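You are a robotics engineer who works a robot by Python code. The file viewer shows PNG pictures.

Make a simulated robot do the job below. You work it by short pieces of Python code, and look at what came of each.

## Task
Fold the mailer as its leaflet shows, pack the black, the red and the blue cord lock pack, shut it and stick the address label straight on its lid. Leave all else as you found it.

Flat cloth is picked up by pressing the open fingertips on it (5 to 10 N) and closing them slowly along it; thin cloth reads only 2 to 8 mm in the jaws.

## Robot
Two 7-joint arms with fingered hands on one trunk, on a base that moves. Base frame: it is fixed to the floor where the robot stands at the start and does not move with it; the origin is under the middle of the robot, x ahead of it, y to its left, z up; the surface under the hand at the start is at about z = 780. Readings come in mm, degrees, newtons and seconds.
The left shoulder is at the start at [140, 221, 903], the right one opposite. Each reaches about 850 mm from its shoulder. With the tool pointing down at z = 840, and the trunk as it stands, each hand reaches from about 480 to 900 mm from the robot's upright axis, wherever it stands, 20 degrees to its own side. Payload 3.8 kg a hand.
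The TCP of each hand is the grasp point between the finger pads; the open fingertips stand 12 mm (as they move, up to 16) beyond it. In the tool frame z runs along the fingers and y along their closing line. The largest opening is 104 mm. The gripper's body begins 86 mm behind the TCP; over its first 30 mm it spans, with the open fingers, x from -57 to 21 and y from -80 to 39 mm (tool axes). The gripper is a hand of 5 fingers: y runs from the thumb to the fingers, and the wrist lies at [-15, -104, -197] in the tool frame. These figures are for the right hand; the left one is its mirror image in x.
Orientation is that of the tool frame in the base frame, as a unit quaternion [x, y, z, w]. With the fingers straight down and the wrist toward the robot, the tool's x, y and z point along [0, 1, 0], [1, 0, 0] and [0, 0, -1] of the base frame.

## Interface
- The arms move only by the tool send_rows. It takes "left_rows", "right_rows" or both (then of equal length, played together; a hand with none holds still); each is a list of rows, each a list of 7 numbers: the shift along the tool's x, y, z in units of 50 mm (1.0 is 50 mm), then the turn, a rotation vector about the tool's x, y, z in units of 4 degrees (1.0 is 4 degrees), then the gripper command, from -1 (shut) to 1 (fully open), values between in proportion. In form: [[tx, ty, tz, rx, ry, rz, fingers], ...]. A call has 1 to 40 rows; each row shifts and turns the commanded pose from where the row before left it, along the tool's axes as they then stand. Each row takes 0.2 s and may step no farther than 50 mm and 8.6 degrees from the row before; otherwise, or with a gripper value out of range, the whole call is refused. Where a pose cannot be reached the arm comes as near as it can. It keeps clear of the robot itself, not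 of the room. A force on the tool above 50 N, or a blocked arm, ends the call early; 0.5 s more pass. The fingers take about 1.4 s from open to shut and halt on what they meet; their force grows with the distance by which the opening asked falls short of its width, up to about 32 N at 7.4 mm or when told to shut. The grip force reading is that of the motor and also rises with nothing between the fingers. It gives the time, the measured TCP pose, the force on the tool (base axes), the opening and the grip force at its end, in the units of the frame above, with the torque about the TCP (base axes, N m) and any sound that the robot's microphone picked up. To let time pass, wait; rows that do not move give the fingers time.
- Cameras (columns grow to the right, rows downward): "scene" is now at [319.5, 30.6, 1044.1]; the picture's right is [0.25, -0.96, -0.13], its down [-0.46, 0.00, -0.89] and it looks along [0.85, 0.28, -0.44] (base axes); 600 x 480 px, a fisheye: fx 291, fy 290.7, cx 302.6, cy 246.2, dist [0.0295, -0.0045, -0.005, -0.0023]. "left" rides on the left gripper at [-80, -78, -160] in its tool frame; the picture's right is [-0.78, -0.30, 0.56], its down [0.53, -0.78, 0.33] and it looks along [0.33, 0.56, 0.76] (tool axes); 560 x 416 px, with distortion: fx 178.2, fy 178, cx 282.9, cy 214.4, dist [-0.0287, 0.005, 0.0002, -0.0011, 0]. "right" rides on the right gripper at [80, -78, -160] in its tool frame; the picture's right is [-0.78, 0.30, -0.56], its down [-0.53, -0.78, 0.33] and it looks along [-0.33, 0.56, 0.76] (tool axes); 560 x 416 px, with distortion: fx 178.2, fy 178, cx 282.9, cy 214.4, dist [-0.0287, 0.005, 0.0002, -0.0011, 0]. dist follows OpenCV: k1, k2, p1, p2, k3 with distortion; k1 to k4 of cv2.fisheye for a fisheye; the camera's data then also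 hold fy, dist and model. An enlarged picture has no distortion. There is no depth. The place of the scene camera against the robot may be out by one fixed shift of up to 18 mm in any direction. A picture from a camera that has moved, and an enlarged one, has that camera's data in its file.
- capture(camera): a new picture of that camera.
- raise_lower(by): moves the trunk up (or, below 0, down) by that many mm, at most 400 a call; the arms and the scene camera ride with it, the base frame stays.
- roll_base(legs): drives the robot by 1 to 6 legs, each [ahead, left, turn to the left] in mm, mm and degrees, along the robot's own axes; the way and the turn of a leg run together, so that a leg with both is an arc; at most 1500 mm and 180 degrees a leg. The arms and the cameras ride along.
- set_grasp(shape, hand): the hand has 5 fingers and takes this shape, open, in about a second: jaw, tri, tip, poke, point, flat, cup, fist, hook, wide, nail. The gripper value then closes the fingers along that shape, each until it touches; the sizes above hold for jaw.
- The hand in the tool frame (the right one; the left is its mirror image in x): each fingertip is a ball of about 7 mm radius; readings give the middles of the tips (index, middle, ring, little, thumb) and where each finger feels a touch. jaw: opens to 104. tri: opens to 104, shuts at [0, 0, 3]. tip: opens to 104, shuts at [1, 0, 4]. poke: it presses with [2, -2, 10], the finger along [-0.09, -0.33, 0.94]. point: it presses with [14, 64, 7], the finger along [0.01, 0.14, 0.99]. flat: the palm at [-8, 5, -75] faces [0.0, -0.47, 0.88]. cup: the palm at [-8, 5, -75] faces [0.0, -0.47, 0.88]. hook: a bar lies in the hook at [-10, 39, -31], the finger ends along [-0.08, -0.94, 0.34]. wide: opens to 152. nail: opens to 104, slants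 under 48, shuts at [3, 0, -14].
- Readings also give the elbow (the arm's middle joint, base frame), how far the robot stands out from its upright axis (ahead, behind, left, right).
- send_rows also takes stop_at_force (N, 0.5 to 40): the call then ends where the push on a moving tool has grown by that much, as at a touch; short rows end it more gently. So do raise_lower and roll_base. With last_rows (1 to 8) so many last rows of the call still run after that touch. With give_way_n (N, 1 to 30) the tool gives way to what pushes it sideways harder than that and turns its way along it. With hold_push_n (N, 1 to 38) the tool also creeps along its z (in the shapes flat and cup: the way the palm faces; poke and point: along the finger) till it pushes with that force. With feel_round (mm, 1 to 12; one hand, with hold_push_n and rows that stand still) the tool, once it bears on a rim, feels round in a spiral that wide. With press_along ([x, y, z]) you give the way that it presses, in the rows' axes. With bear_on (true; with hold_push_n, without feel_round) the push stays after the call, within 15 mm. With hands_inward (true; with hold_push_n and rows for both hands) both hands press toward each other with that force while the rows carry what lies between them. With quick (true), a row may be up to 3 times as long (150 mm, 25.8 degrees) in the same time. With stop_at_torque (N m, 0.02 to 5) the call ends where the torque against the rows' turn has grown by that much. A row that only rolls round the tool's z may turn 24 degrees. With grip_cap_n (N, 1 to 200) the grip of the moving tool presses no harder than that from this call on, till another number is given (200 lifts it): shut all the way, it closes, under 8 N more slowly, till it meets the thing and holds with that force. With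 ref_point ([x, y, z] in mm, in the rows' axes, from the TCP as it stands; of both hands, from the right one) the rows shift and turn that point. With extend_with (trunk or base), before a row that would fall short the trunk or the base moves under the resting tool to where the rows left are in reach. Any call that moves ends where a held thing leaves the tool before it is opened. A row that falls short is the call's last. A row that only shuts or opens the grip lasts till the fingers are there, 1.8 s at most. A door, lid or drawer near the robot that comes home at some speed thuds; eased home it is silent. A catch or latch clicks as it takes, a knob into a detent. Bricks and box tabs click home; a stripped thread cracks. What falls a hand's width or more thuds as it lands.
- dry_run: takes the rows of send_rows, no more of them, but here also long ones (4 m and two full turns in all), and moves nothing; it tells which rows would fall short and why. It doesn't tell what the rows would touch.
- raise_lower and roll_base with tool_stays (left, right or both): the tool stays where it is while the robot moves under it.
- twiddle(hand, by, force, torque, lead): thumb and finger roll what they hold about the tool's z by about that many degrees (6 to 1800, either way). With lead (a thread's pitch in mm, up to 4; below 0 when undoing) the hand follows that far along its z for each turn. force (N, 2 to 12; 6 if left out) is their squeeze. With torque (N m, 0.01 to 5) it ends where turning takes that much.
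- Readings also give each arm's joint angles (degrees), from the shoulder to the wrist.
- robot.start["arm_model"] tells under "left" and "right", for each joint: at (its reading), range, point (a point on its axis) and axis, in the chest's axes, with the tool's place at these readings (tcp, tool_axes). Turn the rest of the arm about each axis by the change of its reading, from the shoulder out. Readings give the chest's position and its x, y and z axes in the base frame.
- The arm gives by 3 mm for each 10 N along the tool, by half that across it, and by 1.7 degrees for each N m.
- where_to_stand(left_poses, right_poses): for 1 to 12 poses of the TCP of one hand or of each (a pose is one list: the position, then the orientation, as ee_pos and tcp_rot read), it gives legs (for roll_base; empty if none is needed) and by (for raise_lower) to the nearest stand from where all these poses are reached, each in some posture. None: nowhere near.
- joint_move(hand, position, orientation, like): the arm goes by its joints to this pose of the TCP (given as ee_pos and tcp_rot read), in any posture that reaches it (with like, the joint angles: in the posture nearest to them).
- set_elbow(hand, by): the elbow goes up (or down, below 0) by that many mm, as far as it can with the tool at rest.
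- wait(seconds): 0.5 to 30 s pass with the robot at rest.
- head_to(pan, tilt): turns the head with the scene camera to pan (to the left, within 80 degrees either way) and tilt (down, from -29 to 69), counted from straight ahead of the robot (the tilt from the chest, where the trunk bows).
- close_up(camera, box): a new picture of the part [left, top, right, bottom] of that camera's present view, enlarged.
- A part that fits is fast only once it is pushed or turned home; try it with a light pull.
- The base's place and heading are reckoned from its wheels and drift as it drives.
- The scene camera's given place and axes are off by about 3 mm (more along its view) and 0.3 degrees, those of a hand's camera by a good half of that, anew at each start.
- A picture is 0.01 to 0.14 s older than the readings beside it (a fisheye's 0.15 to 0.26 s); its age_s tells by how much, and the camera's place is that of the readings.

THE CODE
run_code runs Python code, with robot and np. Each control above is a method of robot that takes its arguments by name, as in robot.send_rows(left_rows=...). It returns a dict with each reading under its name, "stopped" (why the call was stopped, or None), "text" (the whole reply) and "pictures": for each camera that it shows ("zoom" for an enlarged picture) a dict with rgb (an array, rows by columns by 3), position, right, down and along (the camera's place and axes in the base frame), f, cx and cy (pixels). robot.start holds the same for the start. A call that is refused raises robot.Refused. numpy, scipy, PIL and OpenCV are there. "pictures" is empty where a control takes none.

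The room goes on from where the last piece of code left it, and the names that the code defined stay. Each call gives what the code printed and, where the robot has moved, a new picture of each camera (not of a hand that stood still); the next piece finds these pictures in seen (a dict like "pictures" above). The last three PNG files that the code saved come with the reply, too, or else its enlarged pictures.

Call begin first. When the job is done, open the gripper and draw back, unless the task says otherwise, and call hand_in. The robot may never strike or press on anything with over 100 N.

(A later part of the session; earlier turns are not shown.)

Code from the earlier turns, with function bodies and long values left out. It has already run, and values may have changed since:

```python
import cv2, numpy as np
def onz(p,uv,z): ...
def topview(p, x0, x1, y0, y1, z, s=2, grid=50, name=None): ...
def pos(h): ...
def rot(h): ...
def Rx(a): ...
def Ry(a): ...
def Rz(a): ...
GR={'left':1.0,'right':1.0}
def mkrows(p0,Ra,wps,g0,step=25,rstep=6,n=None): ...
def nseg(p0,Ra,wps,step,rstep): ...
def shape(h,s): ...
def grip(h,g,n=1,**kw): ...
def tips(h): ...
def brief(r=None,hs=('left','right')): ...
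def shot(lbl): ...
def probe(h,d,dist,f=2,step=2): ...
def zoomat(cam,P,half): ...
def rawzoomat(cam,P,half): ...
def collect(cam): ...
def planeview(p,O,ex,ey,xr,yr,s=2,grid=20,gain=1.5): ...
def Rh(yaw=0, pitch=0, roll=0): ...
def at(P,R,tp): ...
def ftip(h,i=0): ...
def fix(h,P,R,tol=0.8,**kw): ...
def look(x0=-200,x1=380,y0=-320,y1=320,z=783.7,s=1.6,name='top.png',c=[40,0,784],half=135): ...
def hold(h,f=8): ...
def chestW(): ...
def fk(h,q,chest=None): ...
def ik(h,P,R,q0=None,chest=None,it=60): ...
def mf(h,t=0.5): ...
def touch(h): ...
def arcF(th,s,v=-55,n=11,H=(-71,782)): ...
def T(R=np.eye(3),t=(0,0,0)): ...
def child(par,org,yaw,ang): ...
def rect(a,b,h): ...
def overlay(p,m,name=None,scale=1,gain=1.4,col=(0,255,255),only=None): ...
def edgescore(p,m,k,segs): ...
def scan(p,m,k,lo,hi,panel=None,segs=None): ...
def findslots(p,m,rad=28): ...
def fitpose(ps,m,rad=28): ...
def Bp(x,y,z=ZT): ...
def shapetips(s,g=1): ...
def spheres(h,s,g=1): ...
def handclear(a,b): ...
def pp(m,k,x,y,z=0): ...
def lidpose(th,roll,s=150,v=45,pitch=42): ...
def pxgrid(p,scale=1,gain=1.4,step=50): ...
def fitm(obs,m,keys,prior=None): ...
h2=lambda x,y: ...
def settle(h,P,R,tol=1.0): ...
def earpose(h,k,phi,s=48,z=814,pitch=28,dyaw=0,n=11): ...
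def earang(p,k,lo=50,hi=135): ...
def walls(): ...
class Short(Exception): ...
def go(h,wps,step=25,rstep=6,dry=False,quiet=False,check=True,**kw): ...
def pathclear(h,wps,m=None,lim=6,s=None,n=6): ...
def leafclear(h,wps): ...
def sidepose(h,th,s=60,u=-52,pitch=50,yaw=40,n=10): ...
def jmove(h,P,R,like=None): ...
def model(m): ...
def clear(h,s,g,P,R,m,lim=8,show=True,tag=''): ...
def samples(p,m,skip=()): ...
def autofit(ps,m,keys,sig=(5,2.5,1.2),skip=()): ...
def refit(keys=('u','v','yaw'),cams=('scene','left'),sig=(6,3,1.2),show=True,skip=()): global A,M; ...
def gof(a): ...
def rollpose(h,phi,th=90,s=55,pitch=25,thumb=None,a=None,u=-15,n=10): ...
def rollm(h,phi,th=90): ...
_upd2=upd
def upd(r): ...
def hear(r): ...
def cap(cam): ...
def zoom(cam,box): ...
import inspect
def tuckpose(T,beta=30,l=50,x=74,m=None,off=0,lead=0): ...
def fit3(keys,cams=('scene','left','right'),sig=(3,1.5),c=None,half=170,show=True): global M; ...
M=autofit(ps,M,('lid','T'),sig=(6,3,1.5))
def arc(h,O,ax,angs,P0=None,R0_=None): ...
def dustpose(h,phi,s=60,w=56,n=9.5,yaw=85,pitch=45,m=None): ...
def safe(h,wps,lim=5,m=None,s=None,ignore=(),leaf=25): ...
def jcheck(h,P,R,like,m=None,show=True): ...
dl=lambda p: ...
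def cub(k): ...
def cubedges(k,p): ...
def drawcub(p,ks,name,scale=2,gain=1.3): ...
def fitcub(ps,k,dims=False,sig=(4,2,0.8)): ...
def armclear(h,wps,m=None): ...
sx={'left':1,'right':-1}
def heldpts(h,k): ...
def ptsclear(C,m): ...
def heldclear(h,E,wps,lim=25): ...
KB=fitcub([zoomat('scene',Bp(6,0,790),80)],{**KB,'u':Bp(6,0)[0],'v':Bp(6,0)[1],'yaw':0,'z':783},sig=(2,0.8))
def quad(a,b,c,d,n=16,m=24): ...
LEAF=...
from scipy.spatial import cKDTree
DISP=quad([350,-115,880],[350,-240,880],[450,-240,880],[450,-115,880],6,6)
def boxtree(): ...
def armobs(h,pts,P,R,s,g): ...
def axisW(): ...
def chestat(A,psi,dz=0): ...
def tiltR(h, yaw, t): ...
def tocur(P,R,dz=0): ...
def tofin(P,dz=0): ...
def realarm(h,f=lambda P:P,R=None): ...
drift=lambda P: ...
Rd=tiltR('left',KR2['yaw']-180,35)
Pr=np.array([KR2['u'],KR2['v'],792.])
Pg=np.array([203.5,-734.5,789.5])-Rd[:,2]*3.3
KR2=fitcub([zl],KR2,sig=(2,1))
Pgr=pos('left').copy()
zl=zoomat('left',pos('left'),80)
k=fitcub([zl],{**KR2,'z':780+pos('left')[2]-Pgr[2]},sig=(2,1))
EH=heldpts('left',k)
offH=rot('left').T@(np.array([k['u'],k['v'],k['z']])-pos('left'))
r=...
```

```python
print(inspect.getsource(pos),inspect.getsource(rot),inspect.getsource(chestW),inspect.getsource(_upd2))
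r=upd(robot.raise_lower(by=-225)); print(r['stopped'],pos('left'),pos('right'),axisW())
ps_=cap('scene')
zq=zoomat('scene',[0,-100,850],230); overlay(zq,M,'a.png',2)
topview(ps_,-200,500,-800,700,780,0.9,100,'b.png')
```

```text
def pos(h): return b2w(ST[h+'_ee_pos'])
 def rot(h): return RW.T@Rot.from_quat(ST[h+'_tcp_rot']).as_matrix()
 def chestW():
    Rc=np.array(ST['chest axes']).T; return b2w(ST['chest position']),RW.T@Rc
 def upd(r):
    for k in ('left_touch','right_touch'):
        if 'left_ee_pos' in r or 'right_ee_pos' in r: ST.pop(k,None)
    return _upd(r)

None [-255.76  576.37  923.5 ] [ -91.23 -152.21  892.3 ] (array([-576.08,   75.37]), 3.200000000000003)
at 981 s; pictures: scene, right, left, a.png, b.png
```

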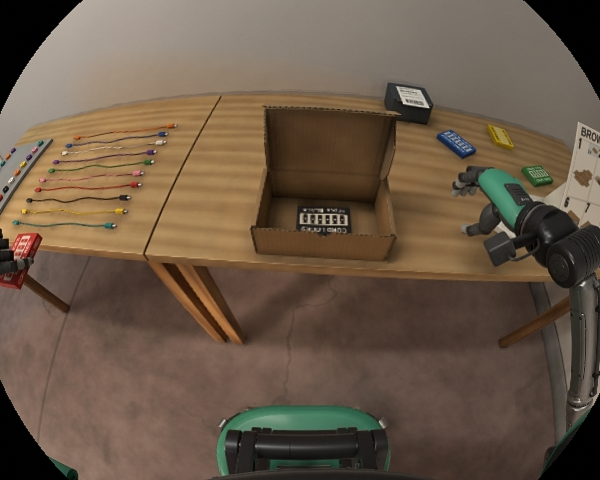

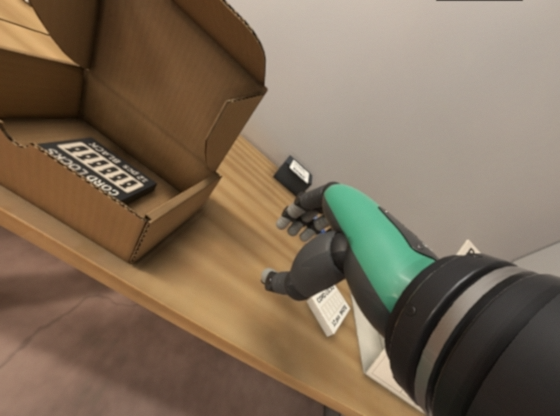

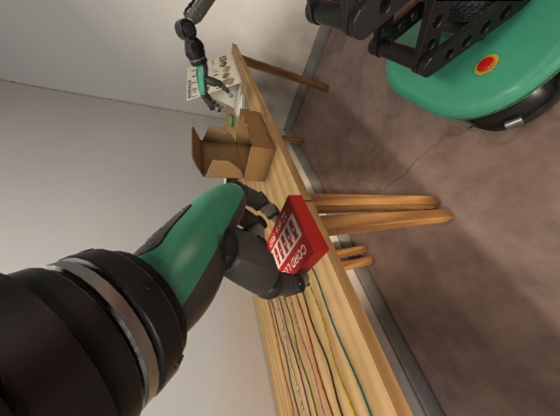

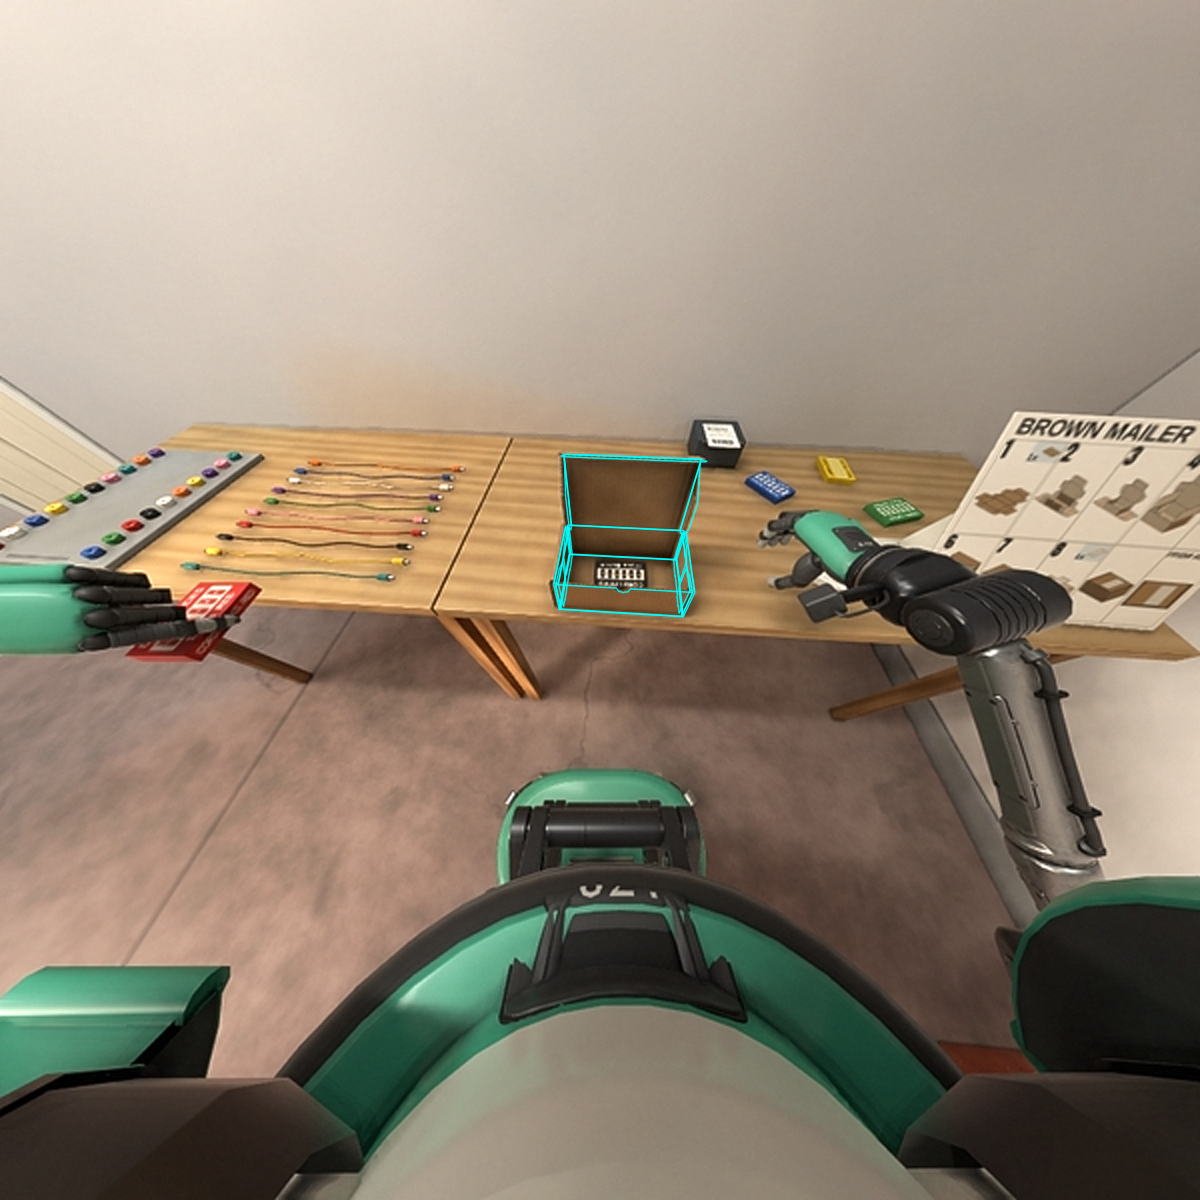

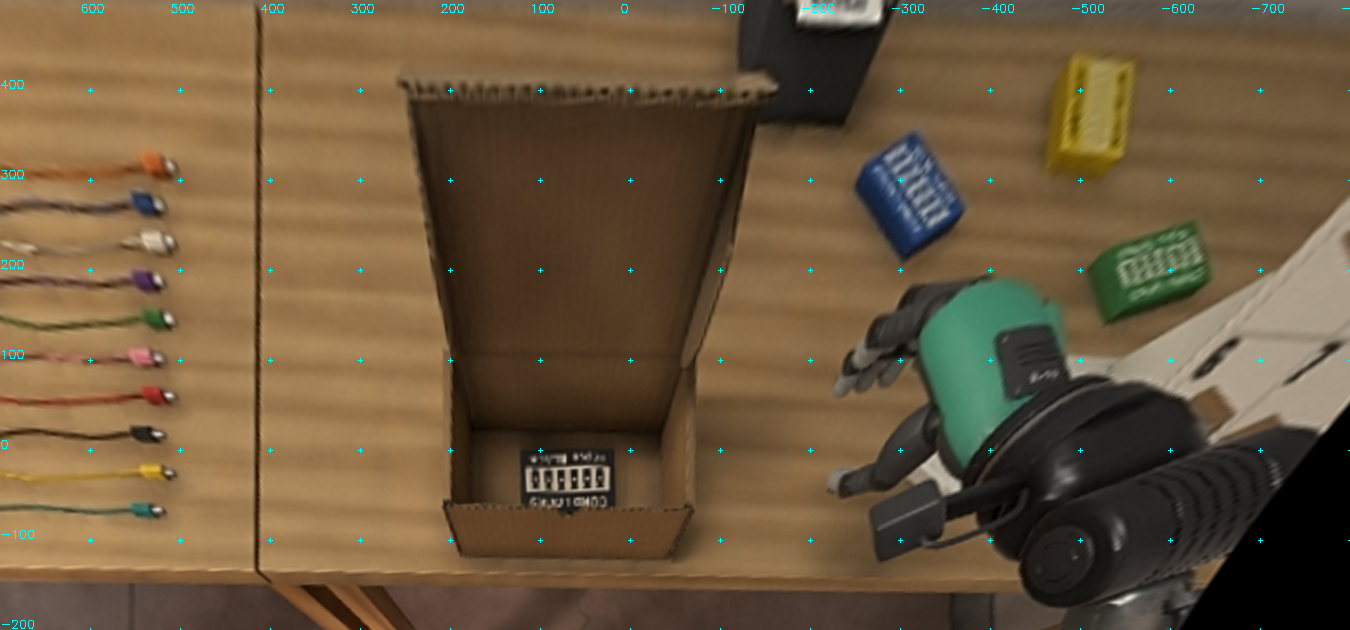

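```python
LT=cKDTree(LEAF); DT=cKDTree(np.vstack([DISP,DISP-[0,0,40],DISP-[0,0,80]]))
M.update(u=-52,v=69)
pm=fit3(('u','v','yaw','lid'),cams=('scene','right','left'),show=False); BT=boxtree()
Rs=tiltR('left',-62,35); Ps=np.array([15,305,780.])-Rs@offH
wps=[(np.array([-100,420,910.]),tiltR('left',-75,35)),(Ps+[0,0,60],Rs),(Ps+[0,0,14],Rs)]
g_=GR['left']; GR['left']=gof(40); safe('left',wps,ignore=('table',)); GR['left']=g_; heldclear('left',EH,wps)
r=go('left',wps,step=20); realarm('left')
probe('left',[0,0,-1],20,f=2); print(Ps)
zl=zoomat('left',[15,305,790],80); KR=fitcub([zl],{'u':15,'v':305,'yaw':-62},sig=(3,1)); drawcub(zl,[KR],'a.png',2,1.1)
```

```text
{'u': -56.9, 'v': 69.0, 'yaw': -0.6, 'lid': 3.2} score 0.050
clear left {} hands (358, 'cam', 'cam')
held {}
left pos [ 13.52 302.68 802.3 ] F [0.28 0.22 0.1 ] w 58.8 gf 14.0 tip
   left_touch : [[-0.1, 32.8, 3.8], None, None, None, [-0.1, -32.1, 2.8]]
   left joints allow a turn about the tool's z of : [190.0, -240.0]
   err [ 0.34 -1.07 -4.4 ] 0.4 deg
   [ 14. 303. 802.] elbow [-391.  541. 1009.] {'leaf': 686, 'box': 64, 'disp': 501, 'wall': 427, 'z': 154} [64.2, 58.9, -67.3, 105.9, 51.1, -39.2, -23.9]
STOPPED stopped in row 9 (left hand): the force on the tool changed by as much as was asked; the commanded pose now lies on the row's line, as far along as the tool got
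probe stopped in row 9 (left hand): the force on the tool changed by as much as was asked; the commanded pose now lies on the row's line, as far along as the tool got pos [ 12.09 303.79 793.  ] F [-0.6   0.09 -0.6 ] tip [ 30.63 271.72 789.86]
[ 13.17 303.75 792.7 ]
{'u': 17.8, 'v': 306.9, 'yaw': -60.5, 'd': [64.5, 99.0, 17.0]} 0.111
at 990 s; pictures: scene, left, a.png
```

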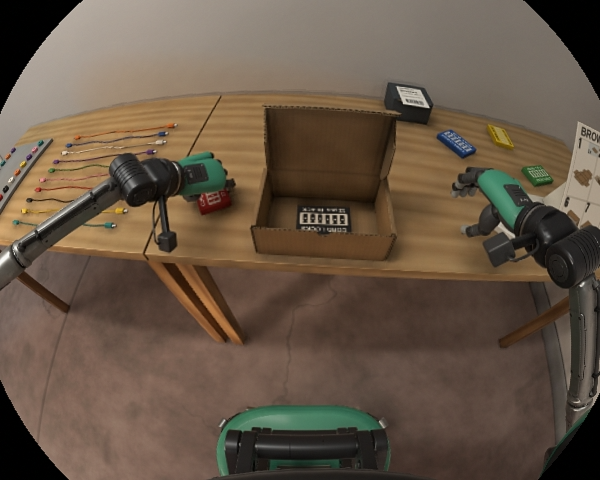

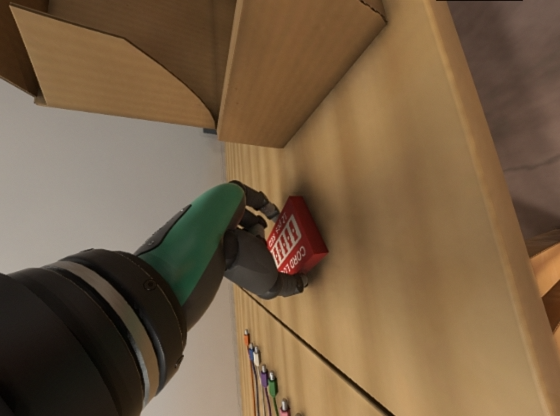

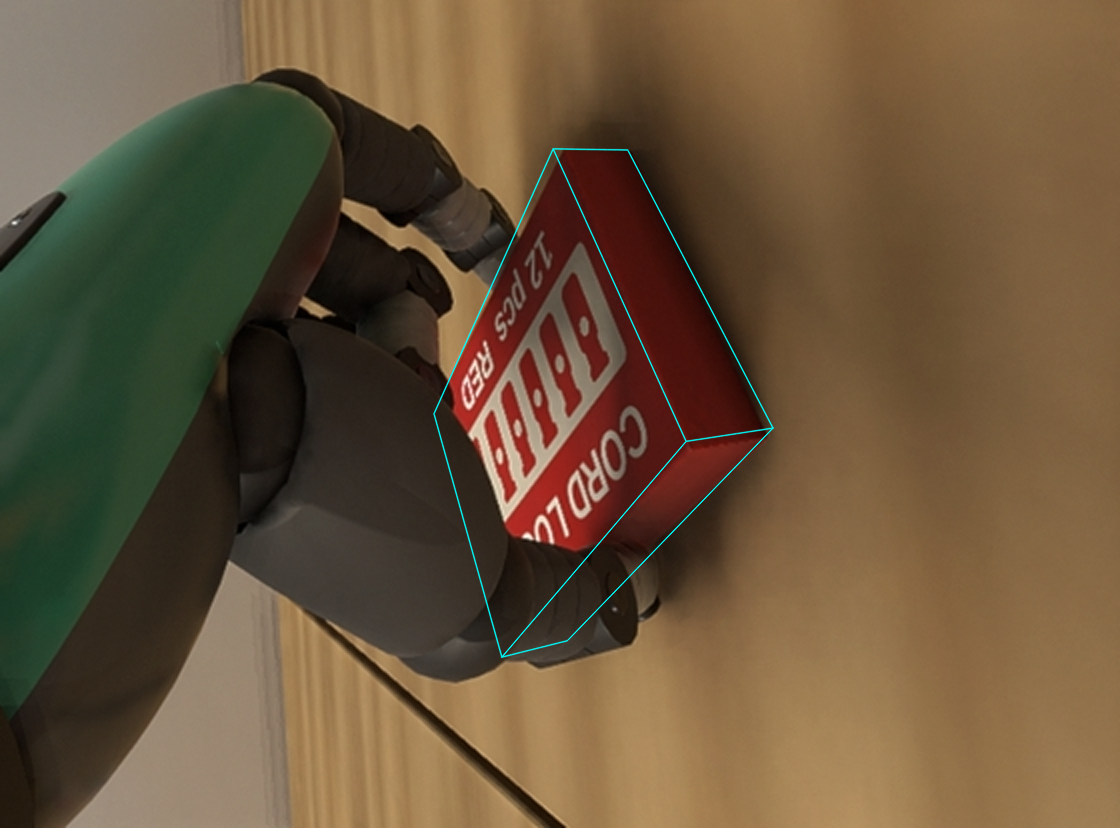

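```python
r=grip('left',gof(52),6)
wps=[(pos('left')+[0,0,50],Rs),(np.array([15,315,880.]),Rh(-61,0))]
safe('left',wps,ignore=('table',)); r=go('left',wps,step=15)
shape('left','jaw')
zl=zoomat('left',[15,305,790],80); zs=zoomat('scene',[15,305,790],70); KR=fitcub([zl,zs],KR,sig=(3,1)); drawcub(zl,[KR],'a.png',2,1.1); drawcub(zs,[KR],'b.png',2,1.1)
```

```text
clear left {'table': (11, 'idxT', np.float64(0.2))} hands (360, 'cam', 'cam')
left pos [ 17.05 314.89 879.9 ] F [ 0.32 -0.63 -0.1 ] w 91.5 gf 0.0 tip
   left joints allow a turn about the tool's z of : [70.0, -200.0]
   err [ 2.05 -0.11 -0.1 ] 0.4 deg
{'u': 19.7, 'v': 306.4, 'yaw': -62.9, 'd': [64.5, 99.0, 17.0]} 0.337
at 996 s; pictures: scene, left, a.png, b.png
```

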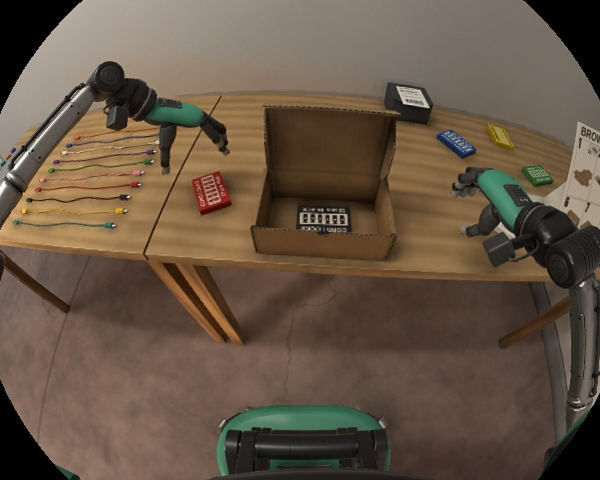

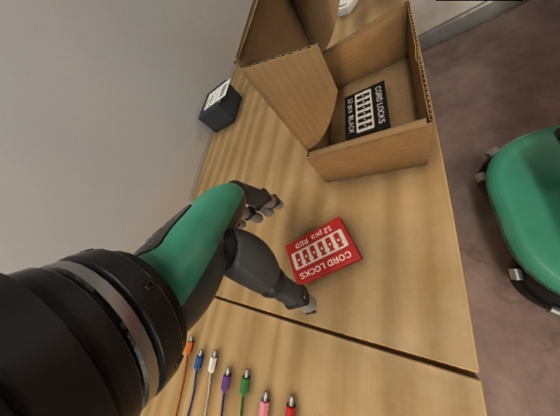

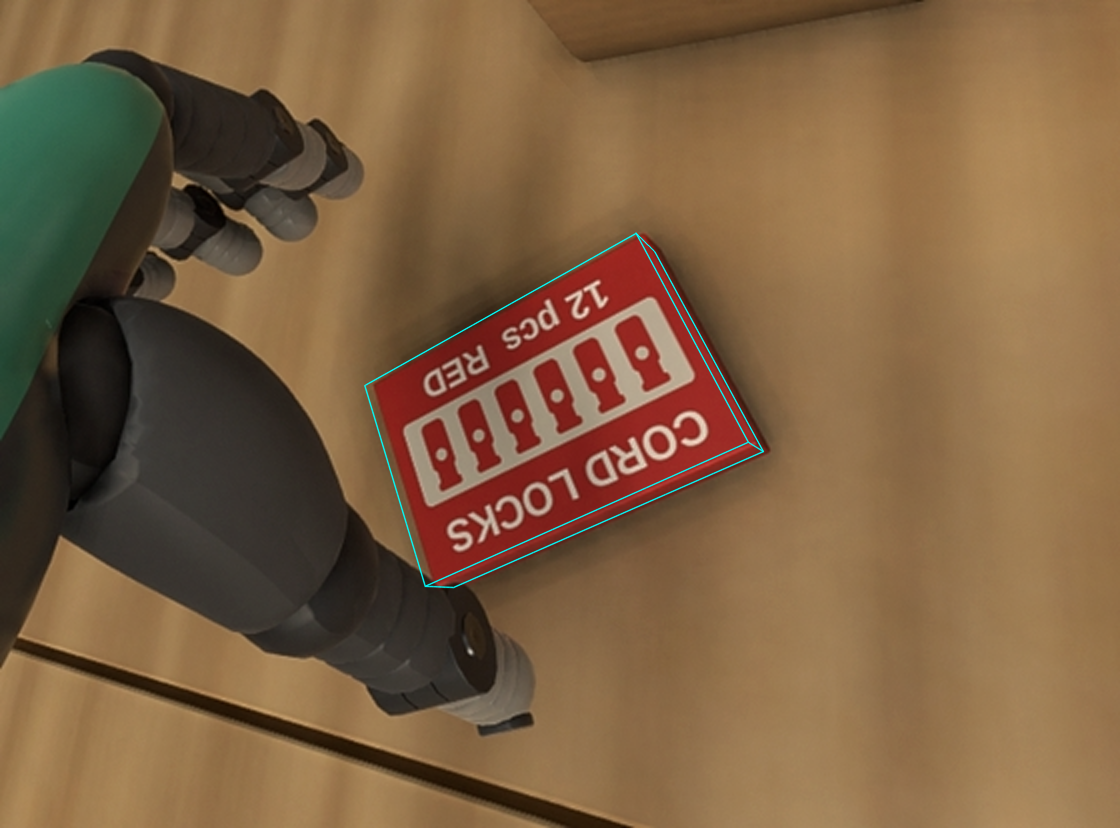

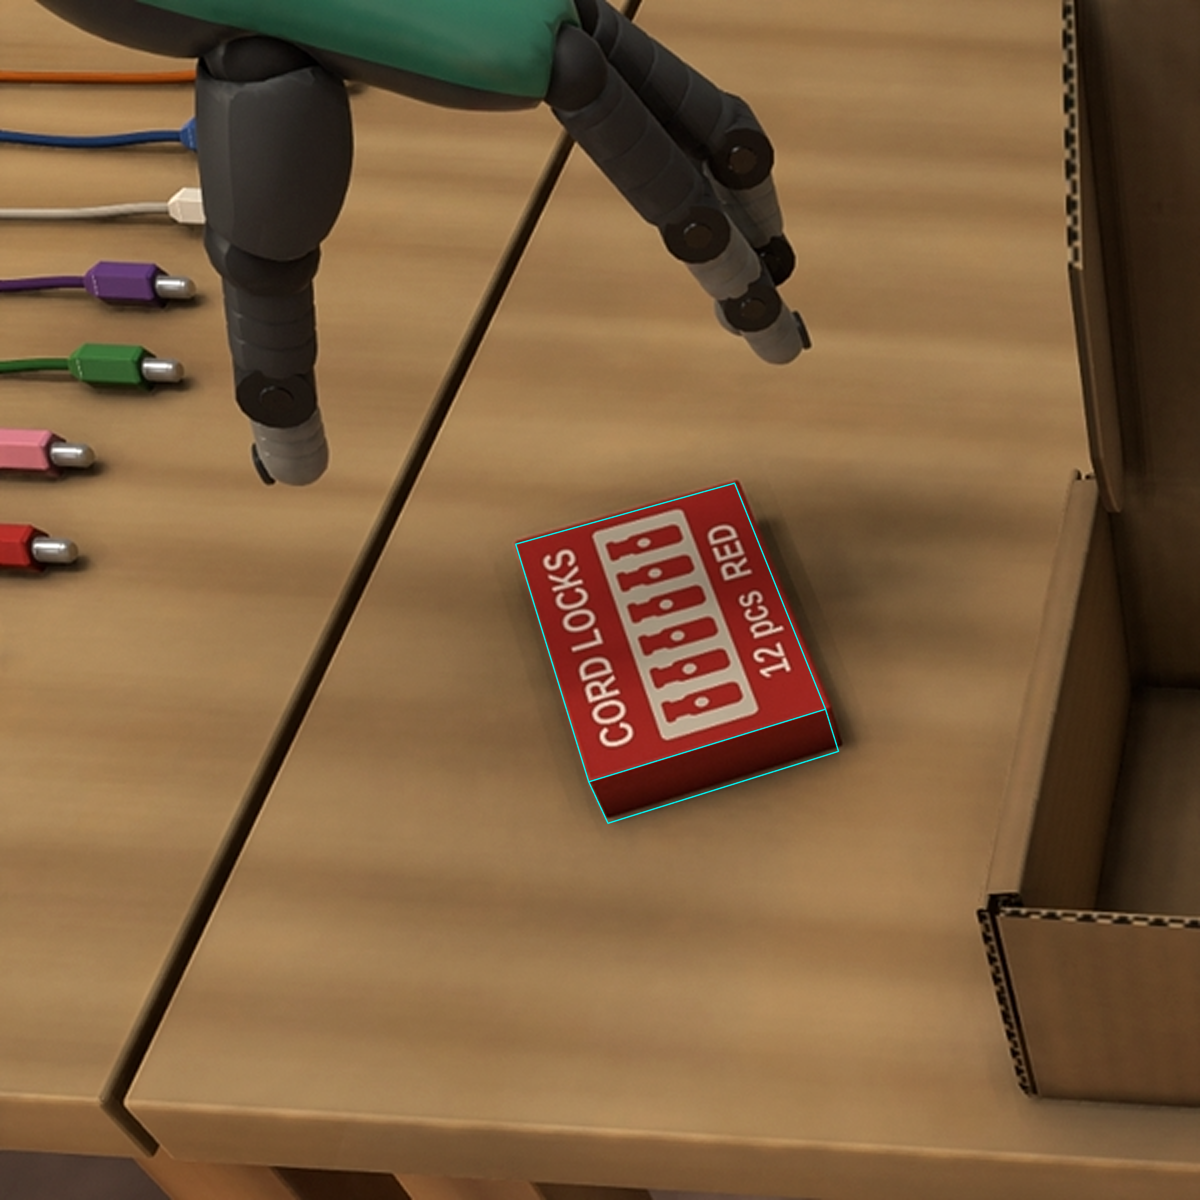

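```python
KR=fitcub([zl],KR,sig=(2,1))
zk=zoomat('left',Bp(6,0,790),70); KB=fitcub([zk],{**KB,'u':-50,'v':67},sig=(3,1)); drawcub(zk,[KB],'c.png',2,1.3)
def pick(h,K):
    Rg=Rh(K['yaw'],0); Pg=np.array([K['u'],K['v'],793.])-Rg[:,0]*3*sx[h]
    wps=[(Pg+[0,0,45],Rg,gof(50)),(Pg+[0,0,4],Rg)]
    safe(h,wps,ignore=('table',))
    go(h,wps[:1],quiet=True); settle(h,*wps[0][:2])
    r=go(h,wps[1:],step=10,stop_at_force=3,quiet=True)
    if r['stopped']: raise Short('touch on the way down')
    go(h,[(Pg,Rg)],step=2,stop_at_force=2,quiet=True)
    r=grip(h,-1,8,grip_cap_n=14); brief(r,(h,)); z0=pos(h)[2]
    go(h,[(pos(h)+[0,0,30],None)],step=8,quiet=True)
    z=zoomat(h,pos(h),80); k=fitcub([z],{**K,'z':780+pos(h)[2]-z0},sig=(2,1)); drawcub(z,[k],'a.png',2,1.1)
    return k,heldpts(h,k),rot(h).T@(np.array([k['u'],k['v'],k['z']])-pos(h))
k,EH,offH=pick('left',KR); print(offH)
Rp=Rh(KB['yaw'],0); Pp=np.array([KB['u'],KB['v'],800])-Rp@offH
wps=[(np.array([0,320,892.]),Rh(-45,0)),(np.array([-90,300,892.]),Rh(-20,0)),(np.array([-130,240,892.]),Rh(-15,0)),(np.array([-130,110,892.]),Rh(-5,0)),(np.r_[Pp[0]-40,Pp[1],888],Rp),(np.r_[Pp[:2],882],Rp)]
g_=GR['left']; GR['left']=gof(40); safe('left',wps); GR['left']=g_; w=heldclear('left',EH,wps)
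go('left',wps,dry=True)
```

```text
{'u': 17.3, 'v': 306.1, 'yaw': -62.9, 'd': [64.5, 99.0, 17.0]} 0.24
{'u': -26.3, 'v': 72.1, 'yaw': -18.2, 'd': [64.3, 98.9, 17.0], 'z': 783} 0.085
clear left {'table': (6, 'midT', np.float64(2.0))} hands (397, 'idxP', 'idxT')
left pos [ 16.01 305.75 793.3 ] F [ 0.82 -0.38 -0.1 ] w 59.3 gf 14.1 jaw
   left_mean force : [-0.03, -0.11, -0.06]
   left_touch : [[-6.0, 29.7, 4.1], [10.8, 28.9, 4.0], [26.8, 28.8, 0.2], None, [-1.5, -35.3, 3.8]]
   right_mean force : [0.14, -0.01, 0.16]
   left joints allow a turn about the tool's z of : [60.0, -200.0]
{'u': 16.9, 'v': 306.9, 'yaw': -60.1, 'd': [64.5, 99.0, 17.0], 'z': 809.5} 0.127
[ 0.65 -2.65 13.29]
clear left {'lid': (-9, 'ringP-', np.float64(5.8)), 'T': (3, 'wrist+', np.float64(6.0))} hands (90, 'cam', 'cam')
Traceback (most recent call last):
  File "code148", line 18, in <module>
    g_=GR['left']; GR['left']=gof(40); safe('left',wps); GR['left']=g_; w=heldclear('left',EH,wps)
                                       ~~~~^^^^^^^^^^^^
  File "code110", line 5, in safe
    if bad: raise Short('too near: %s'%bad)
            ^^^^^^^^^^^^^^^^^^^^^^^^^^^^^^^
Short: too near: {'lid': (-9, 'ringP-', np.float64(5.8)), 'T': (3, 'wrist+', np.float64(6.0))}
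at 1004 s; pictures: scene, left, c.png, a.png
```

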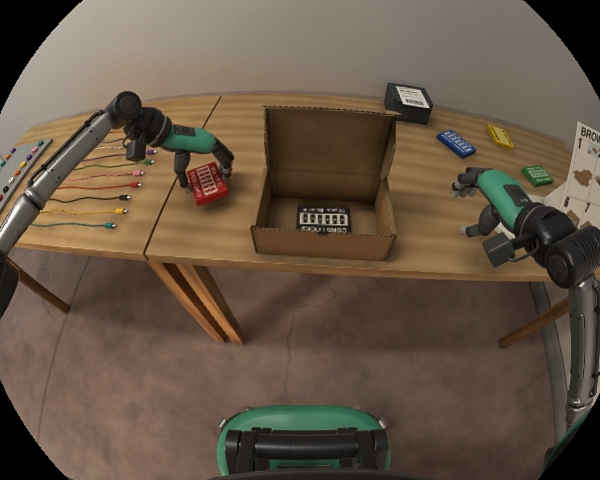

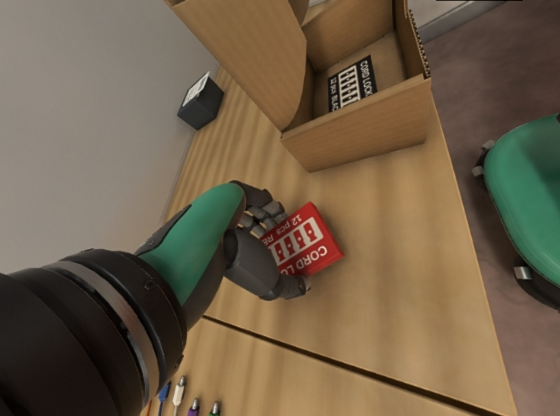

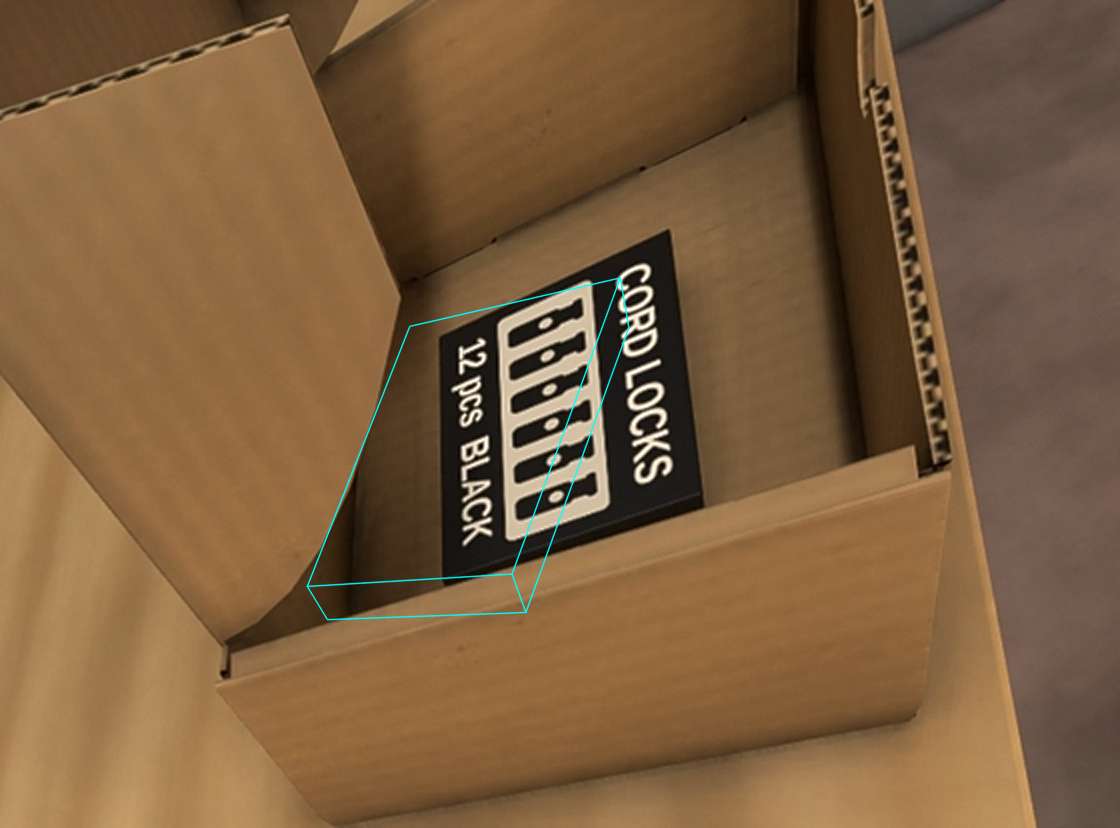

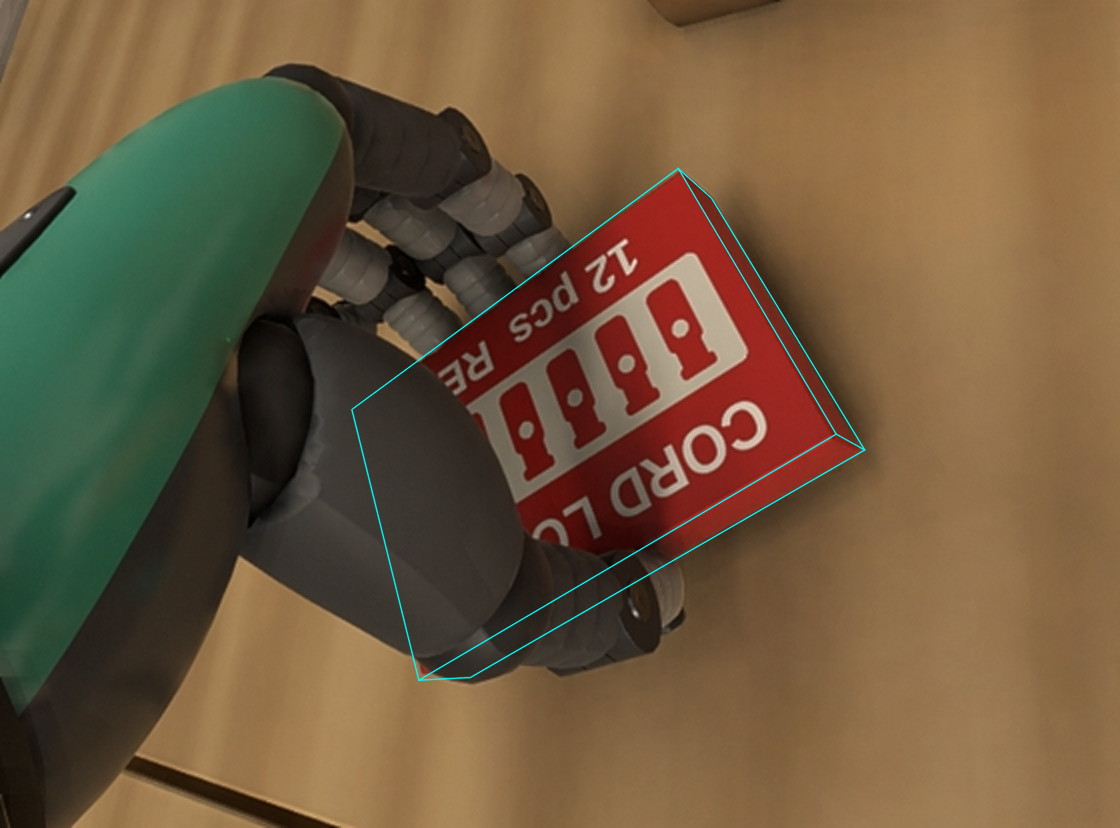

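```python
C=np.vstack([onz(zk,h2(*c),800) for c in ((668,230),(439,337),(443,581),(703,493))]); print(C,C.mean(0))
d=(C[1]+C[2])/2-(C[0]+C[3])/2; KB={'u':C[:,0].mean(),'v':C[:,1].mean(),'yaw':np.degrees(np.arctan2(d[1],d[0])),'z':783}; print(KB,Bp(6,0))
dy=k['yaw']-np.degrees(np.arctan2(rot('left')[1,1],rot('left')[0,1])); print(dy)
Rp=Rh(M['yaw']-dy,0); Pp=np.array([KB['u']-1.5,KB['v'],800])-Rp@offH
wps=[(np.array([0,320,892.]),Rh(-45,0)),(np.array([-90,300,892.]),Rh(-20,0)),(np.array([-130,240,892.]),Rh(-15,0)),(np.array([-130,110,892.]),Rh(-5,0)),(np.r_[Pp[0]-40,Pp[1],888],Rp),(np.r_[Pp[:2],882],Rp)]
g_=GR['left']; GR['left']=gof(40)
try: safe('left',wps)
finally: GR['left']=g_
w=heldclear('left',EH,wps)
r=go('left',wps,step=20); settle('left',np.r_[Pp[:2],882],Rp)
r=go('left',[(Pp+[0,0,12],Rp)],step=10,stop_at_force=3)
if not r['stopped']: probe('left',[0,0,-1],18,f=2)
print(Pp,pos('left')); clear('left','jaw',gof(46),pos('left'),rot('left'),M,lim=20)
pm=fit3((),cams=('left',),c=Bp(0,0,820),half=120)
```

```text
[[-85.03  24.96 800.  ]
 [-20.86  26.19 800.  ]
 [-22.71 124.14 800.  ]
 [-87.23 122.49 800.  ]] [-53.96  74.45 800.  ]
{'u': np.float64(-53.959747463841225), 'v': np.float64(74.44778429893685), 'yaw': np.float64(1.2810314064535668), 'z': 783} [-50.9   68.94 783.7 ]
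2.9439819187505094
clear left {} hands (72, 'cam', 'cam')
held {'L1': 20, 'F': 19, 'L': 22, 'L2': 22}
left pos [-54.52  73.76 883.2 ] F [-0.63 -0.32  0.3 ] w 65.9 gf 0.1 jaw
   left joints allow a turn about the tool's z of : [170.0, -130.0]
   err [-1.67  0.12  1.2 ] 0.4 deg
left pos [-53.48  73.41 825.5 ] F [-0.82  0.06 -0.4 ] w 65.9 gf 0.1 jaw
   left_touch : [None, [12.1, 66.2, -37.0], None, None, None]
   left joints allow a turn about the tool's z of : [160.0, -130.0]
   err [-0.63 -0.22  0.21] 0.5 deg
probe None pos [-52.15  72.65 806.7 ] F [ 0.32 -0.32  0.7 ] tip [-12.49  63.05 802.94]
[-52.85  73.63 813.29] [-52.15  72.65 806.7 ]
 table:midT 15 base:midT+ 12 F:thM+ 15 B:litT+ 8 lid:ringP+ 15
at 1015 s; pictures: scene, left, a.png
```

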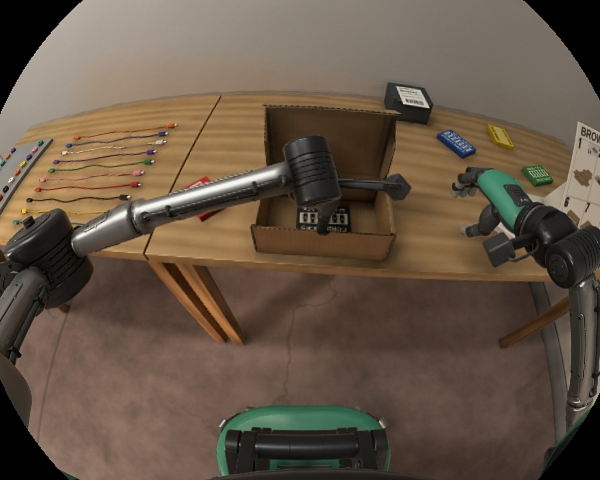

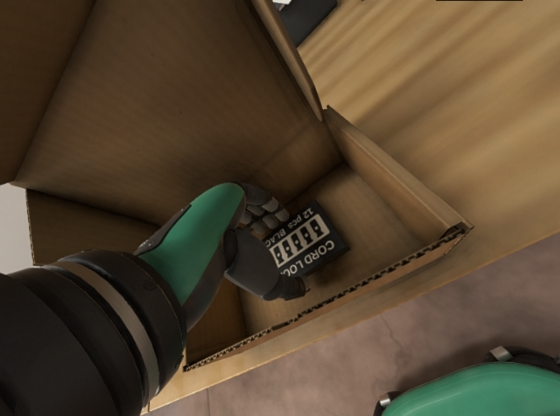

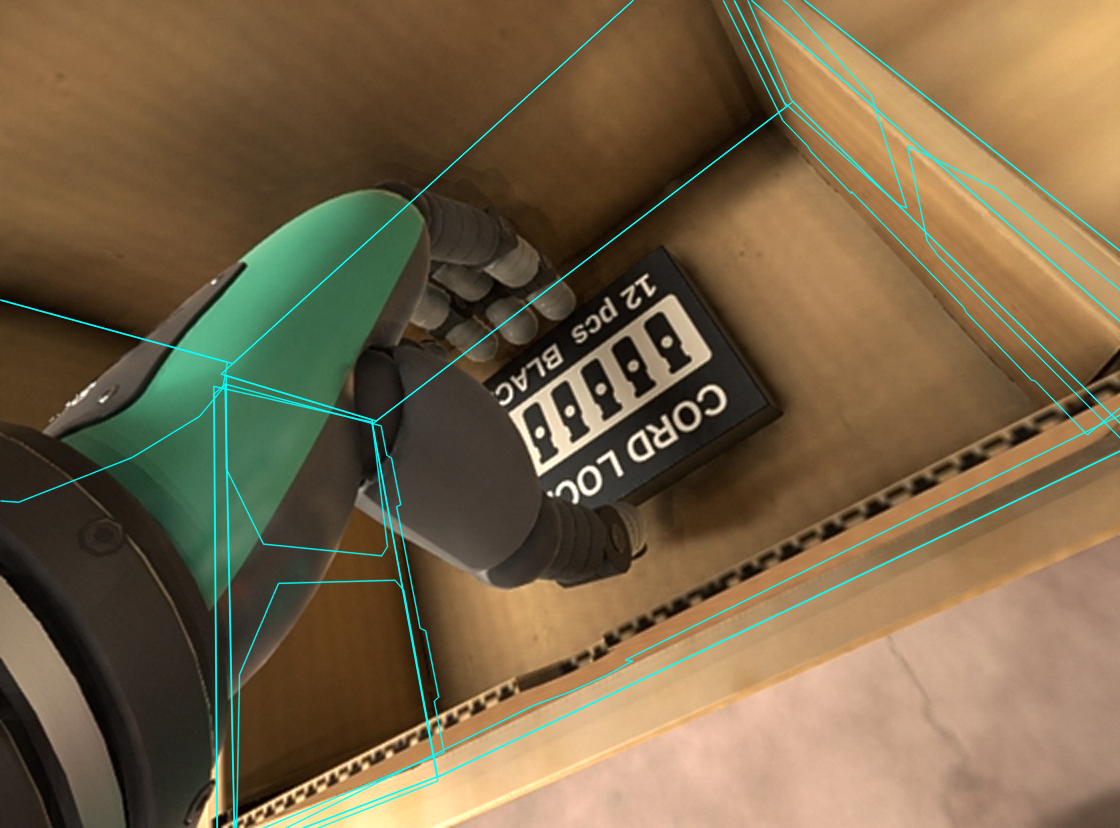

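```python
def safe(h,wps,lim=5,m=None,s=None,ignore=(),g=None):
    w2=[(w[0],w[1],(g if g is not None else (w[2] if len(w)>2 else None))) for w in wps]
    g0=GR[h]
    try:
        if g is not None: GR[h]=g
        w=pathclear(h,w2,m=m,lim=max(lim,12),s=s)
    finally: GR[h]=g0
    bad={k:v for k,v in w.items() if v[0]<lim and k not in ignore}
    if bad: raise Short('too near: %s'%bad)
M.update(u=-53,v=72)
p=pos('left')
wps=[(p+[-5,0,4],Rp),(p+[-6,0,75],Rp),(p+[-45,0,88],Rp),(np.array([-135,130,897.]),Rh(-5,0)),(np.array([-135,250,897.]),Rh(-20,0)),(np.array([-40,320,897.]),Rh(-50,0),gof(50))]
safe('left',wps,ignore=('base','table')); r=go('left',wps,step=18)
pm=fit3(('u','v','yaw','lid','F','B'),cams=('scene','right','left'),show=False); overlay(pm[2],M,'c.png',2)
zl=zoomat('left',[15,305,790],80); zs=zoomat('scene',[15,305,790],70); KR=fitcub([zl],KR,sig=(6,3,1)); drawcub(zl,[KR],'a.png',2,1.1); drawcub(zs,[KR],'b.png',2,1.1)
```

```text
clear left {'F': (10, 'thB+', np.float64(1.0))} hands (72, 'cam', 'cam')
left pos [-38.48 319.66 898.8 ] F [0.16 0.16 0.3 ] w 85.5 gf 0.1 jaw
   left joints allow a turn about the tool's z of : [150.0, -190.0]
   err [ 1.52 -0.34  1.8 ] 0.4 deg
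{'u': -55.6, 'v': 69.0, 'yaw': -0.4, 'lid': 2.1, 'F': 91.5, 'B': 86.2} score 0.046
{'u': 0.9, 'v': 315.5, 'yaw': -47.6, 'd': [64.5, 99.0, 17.0]} 0.21
at 1021 s; pictures: scene, left, c.png, a.png, b.png
```

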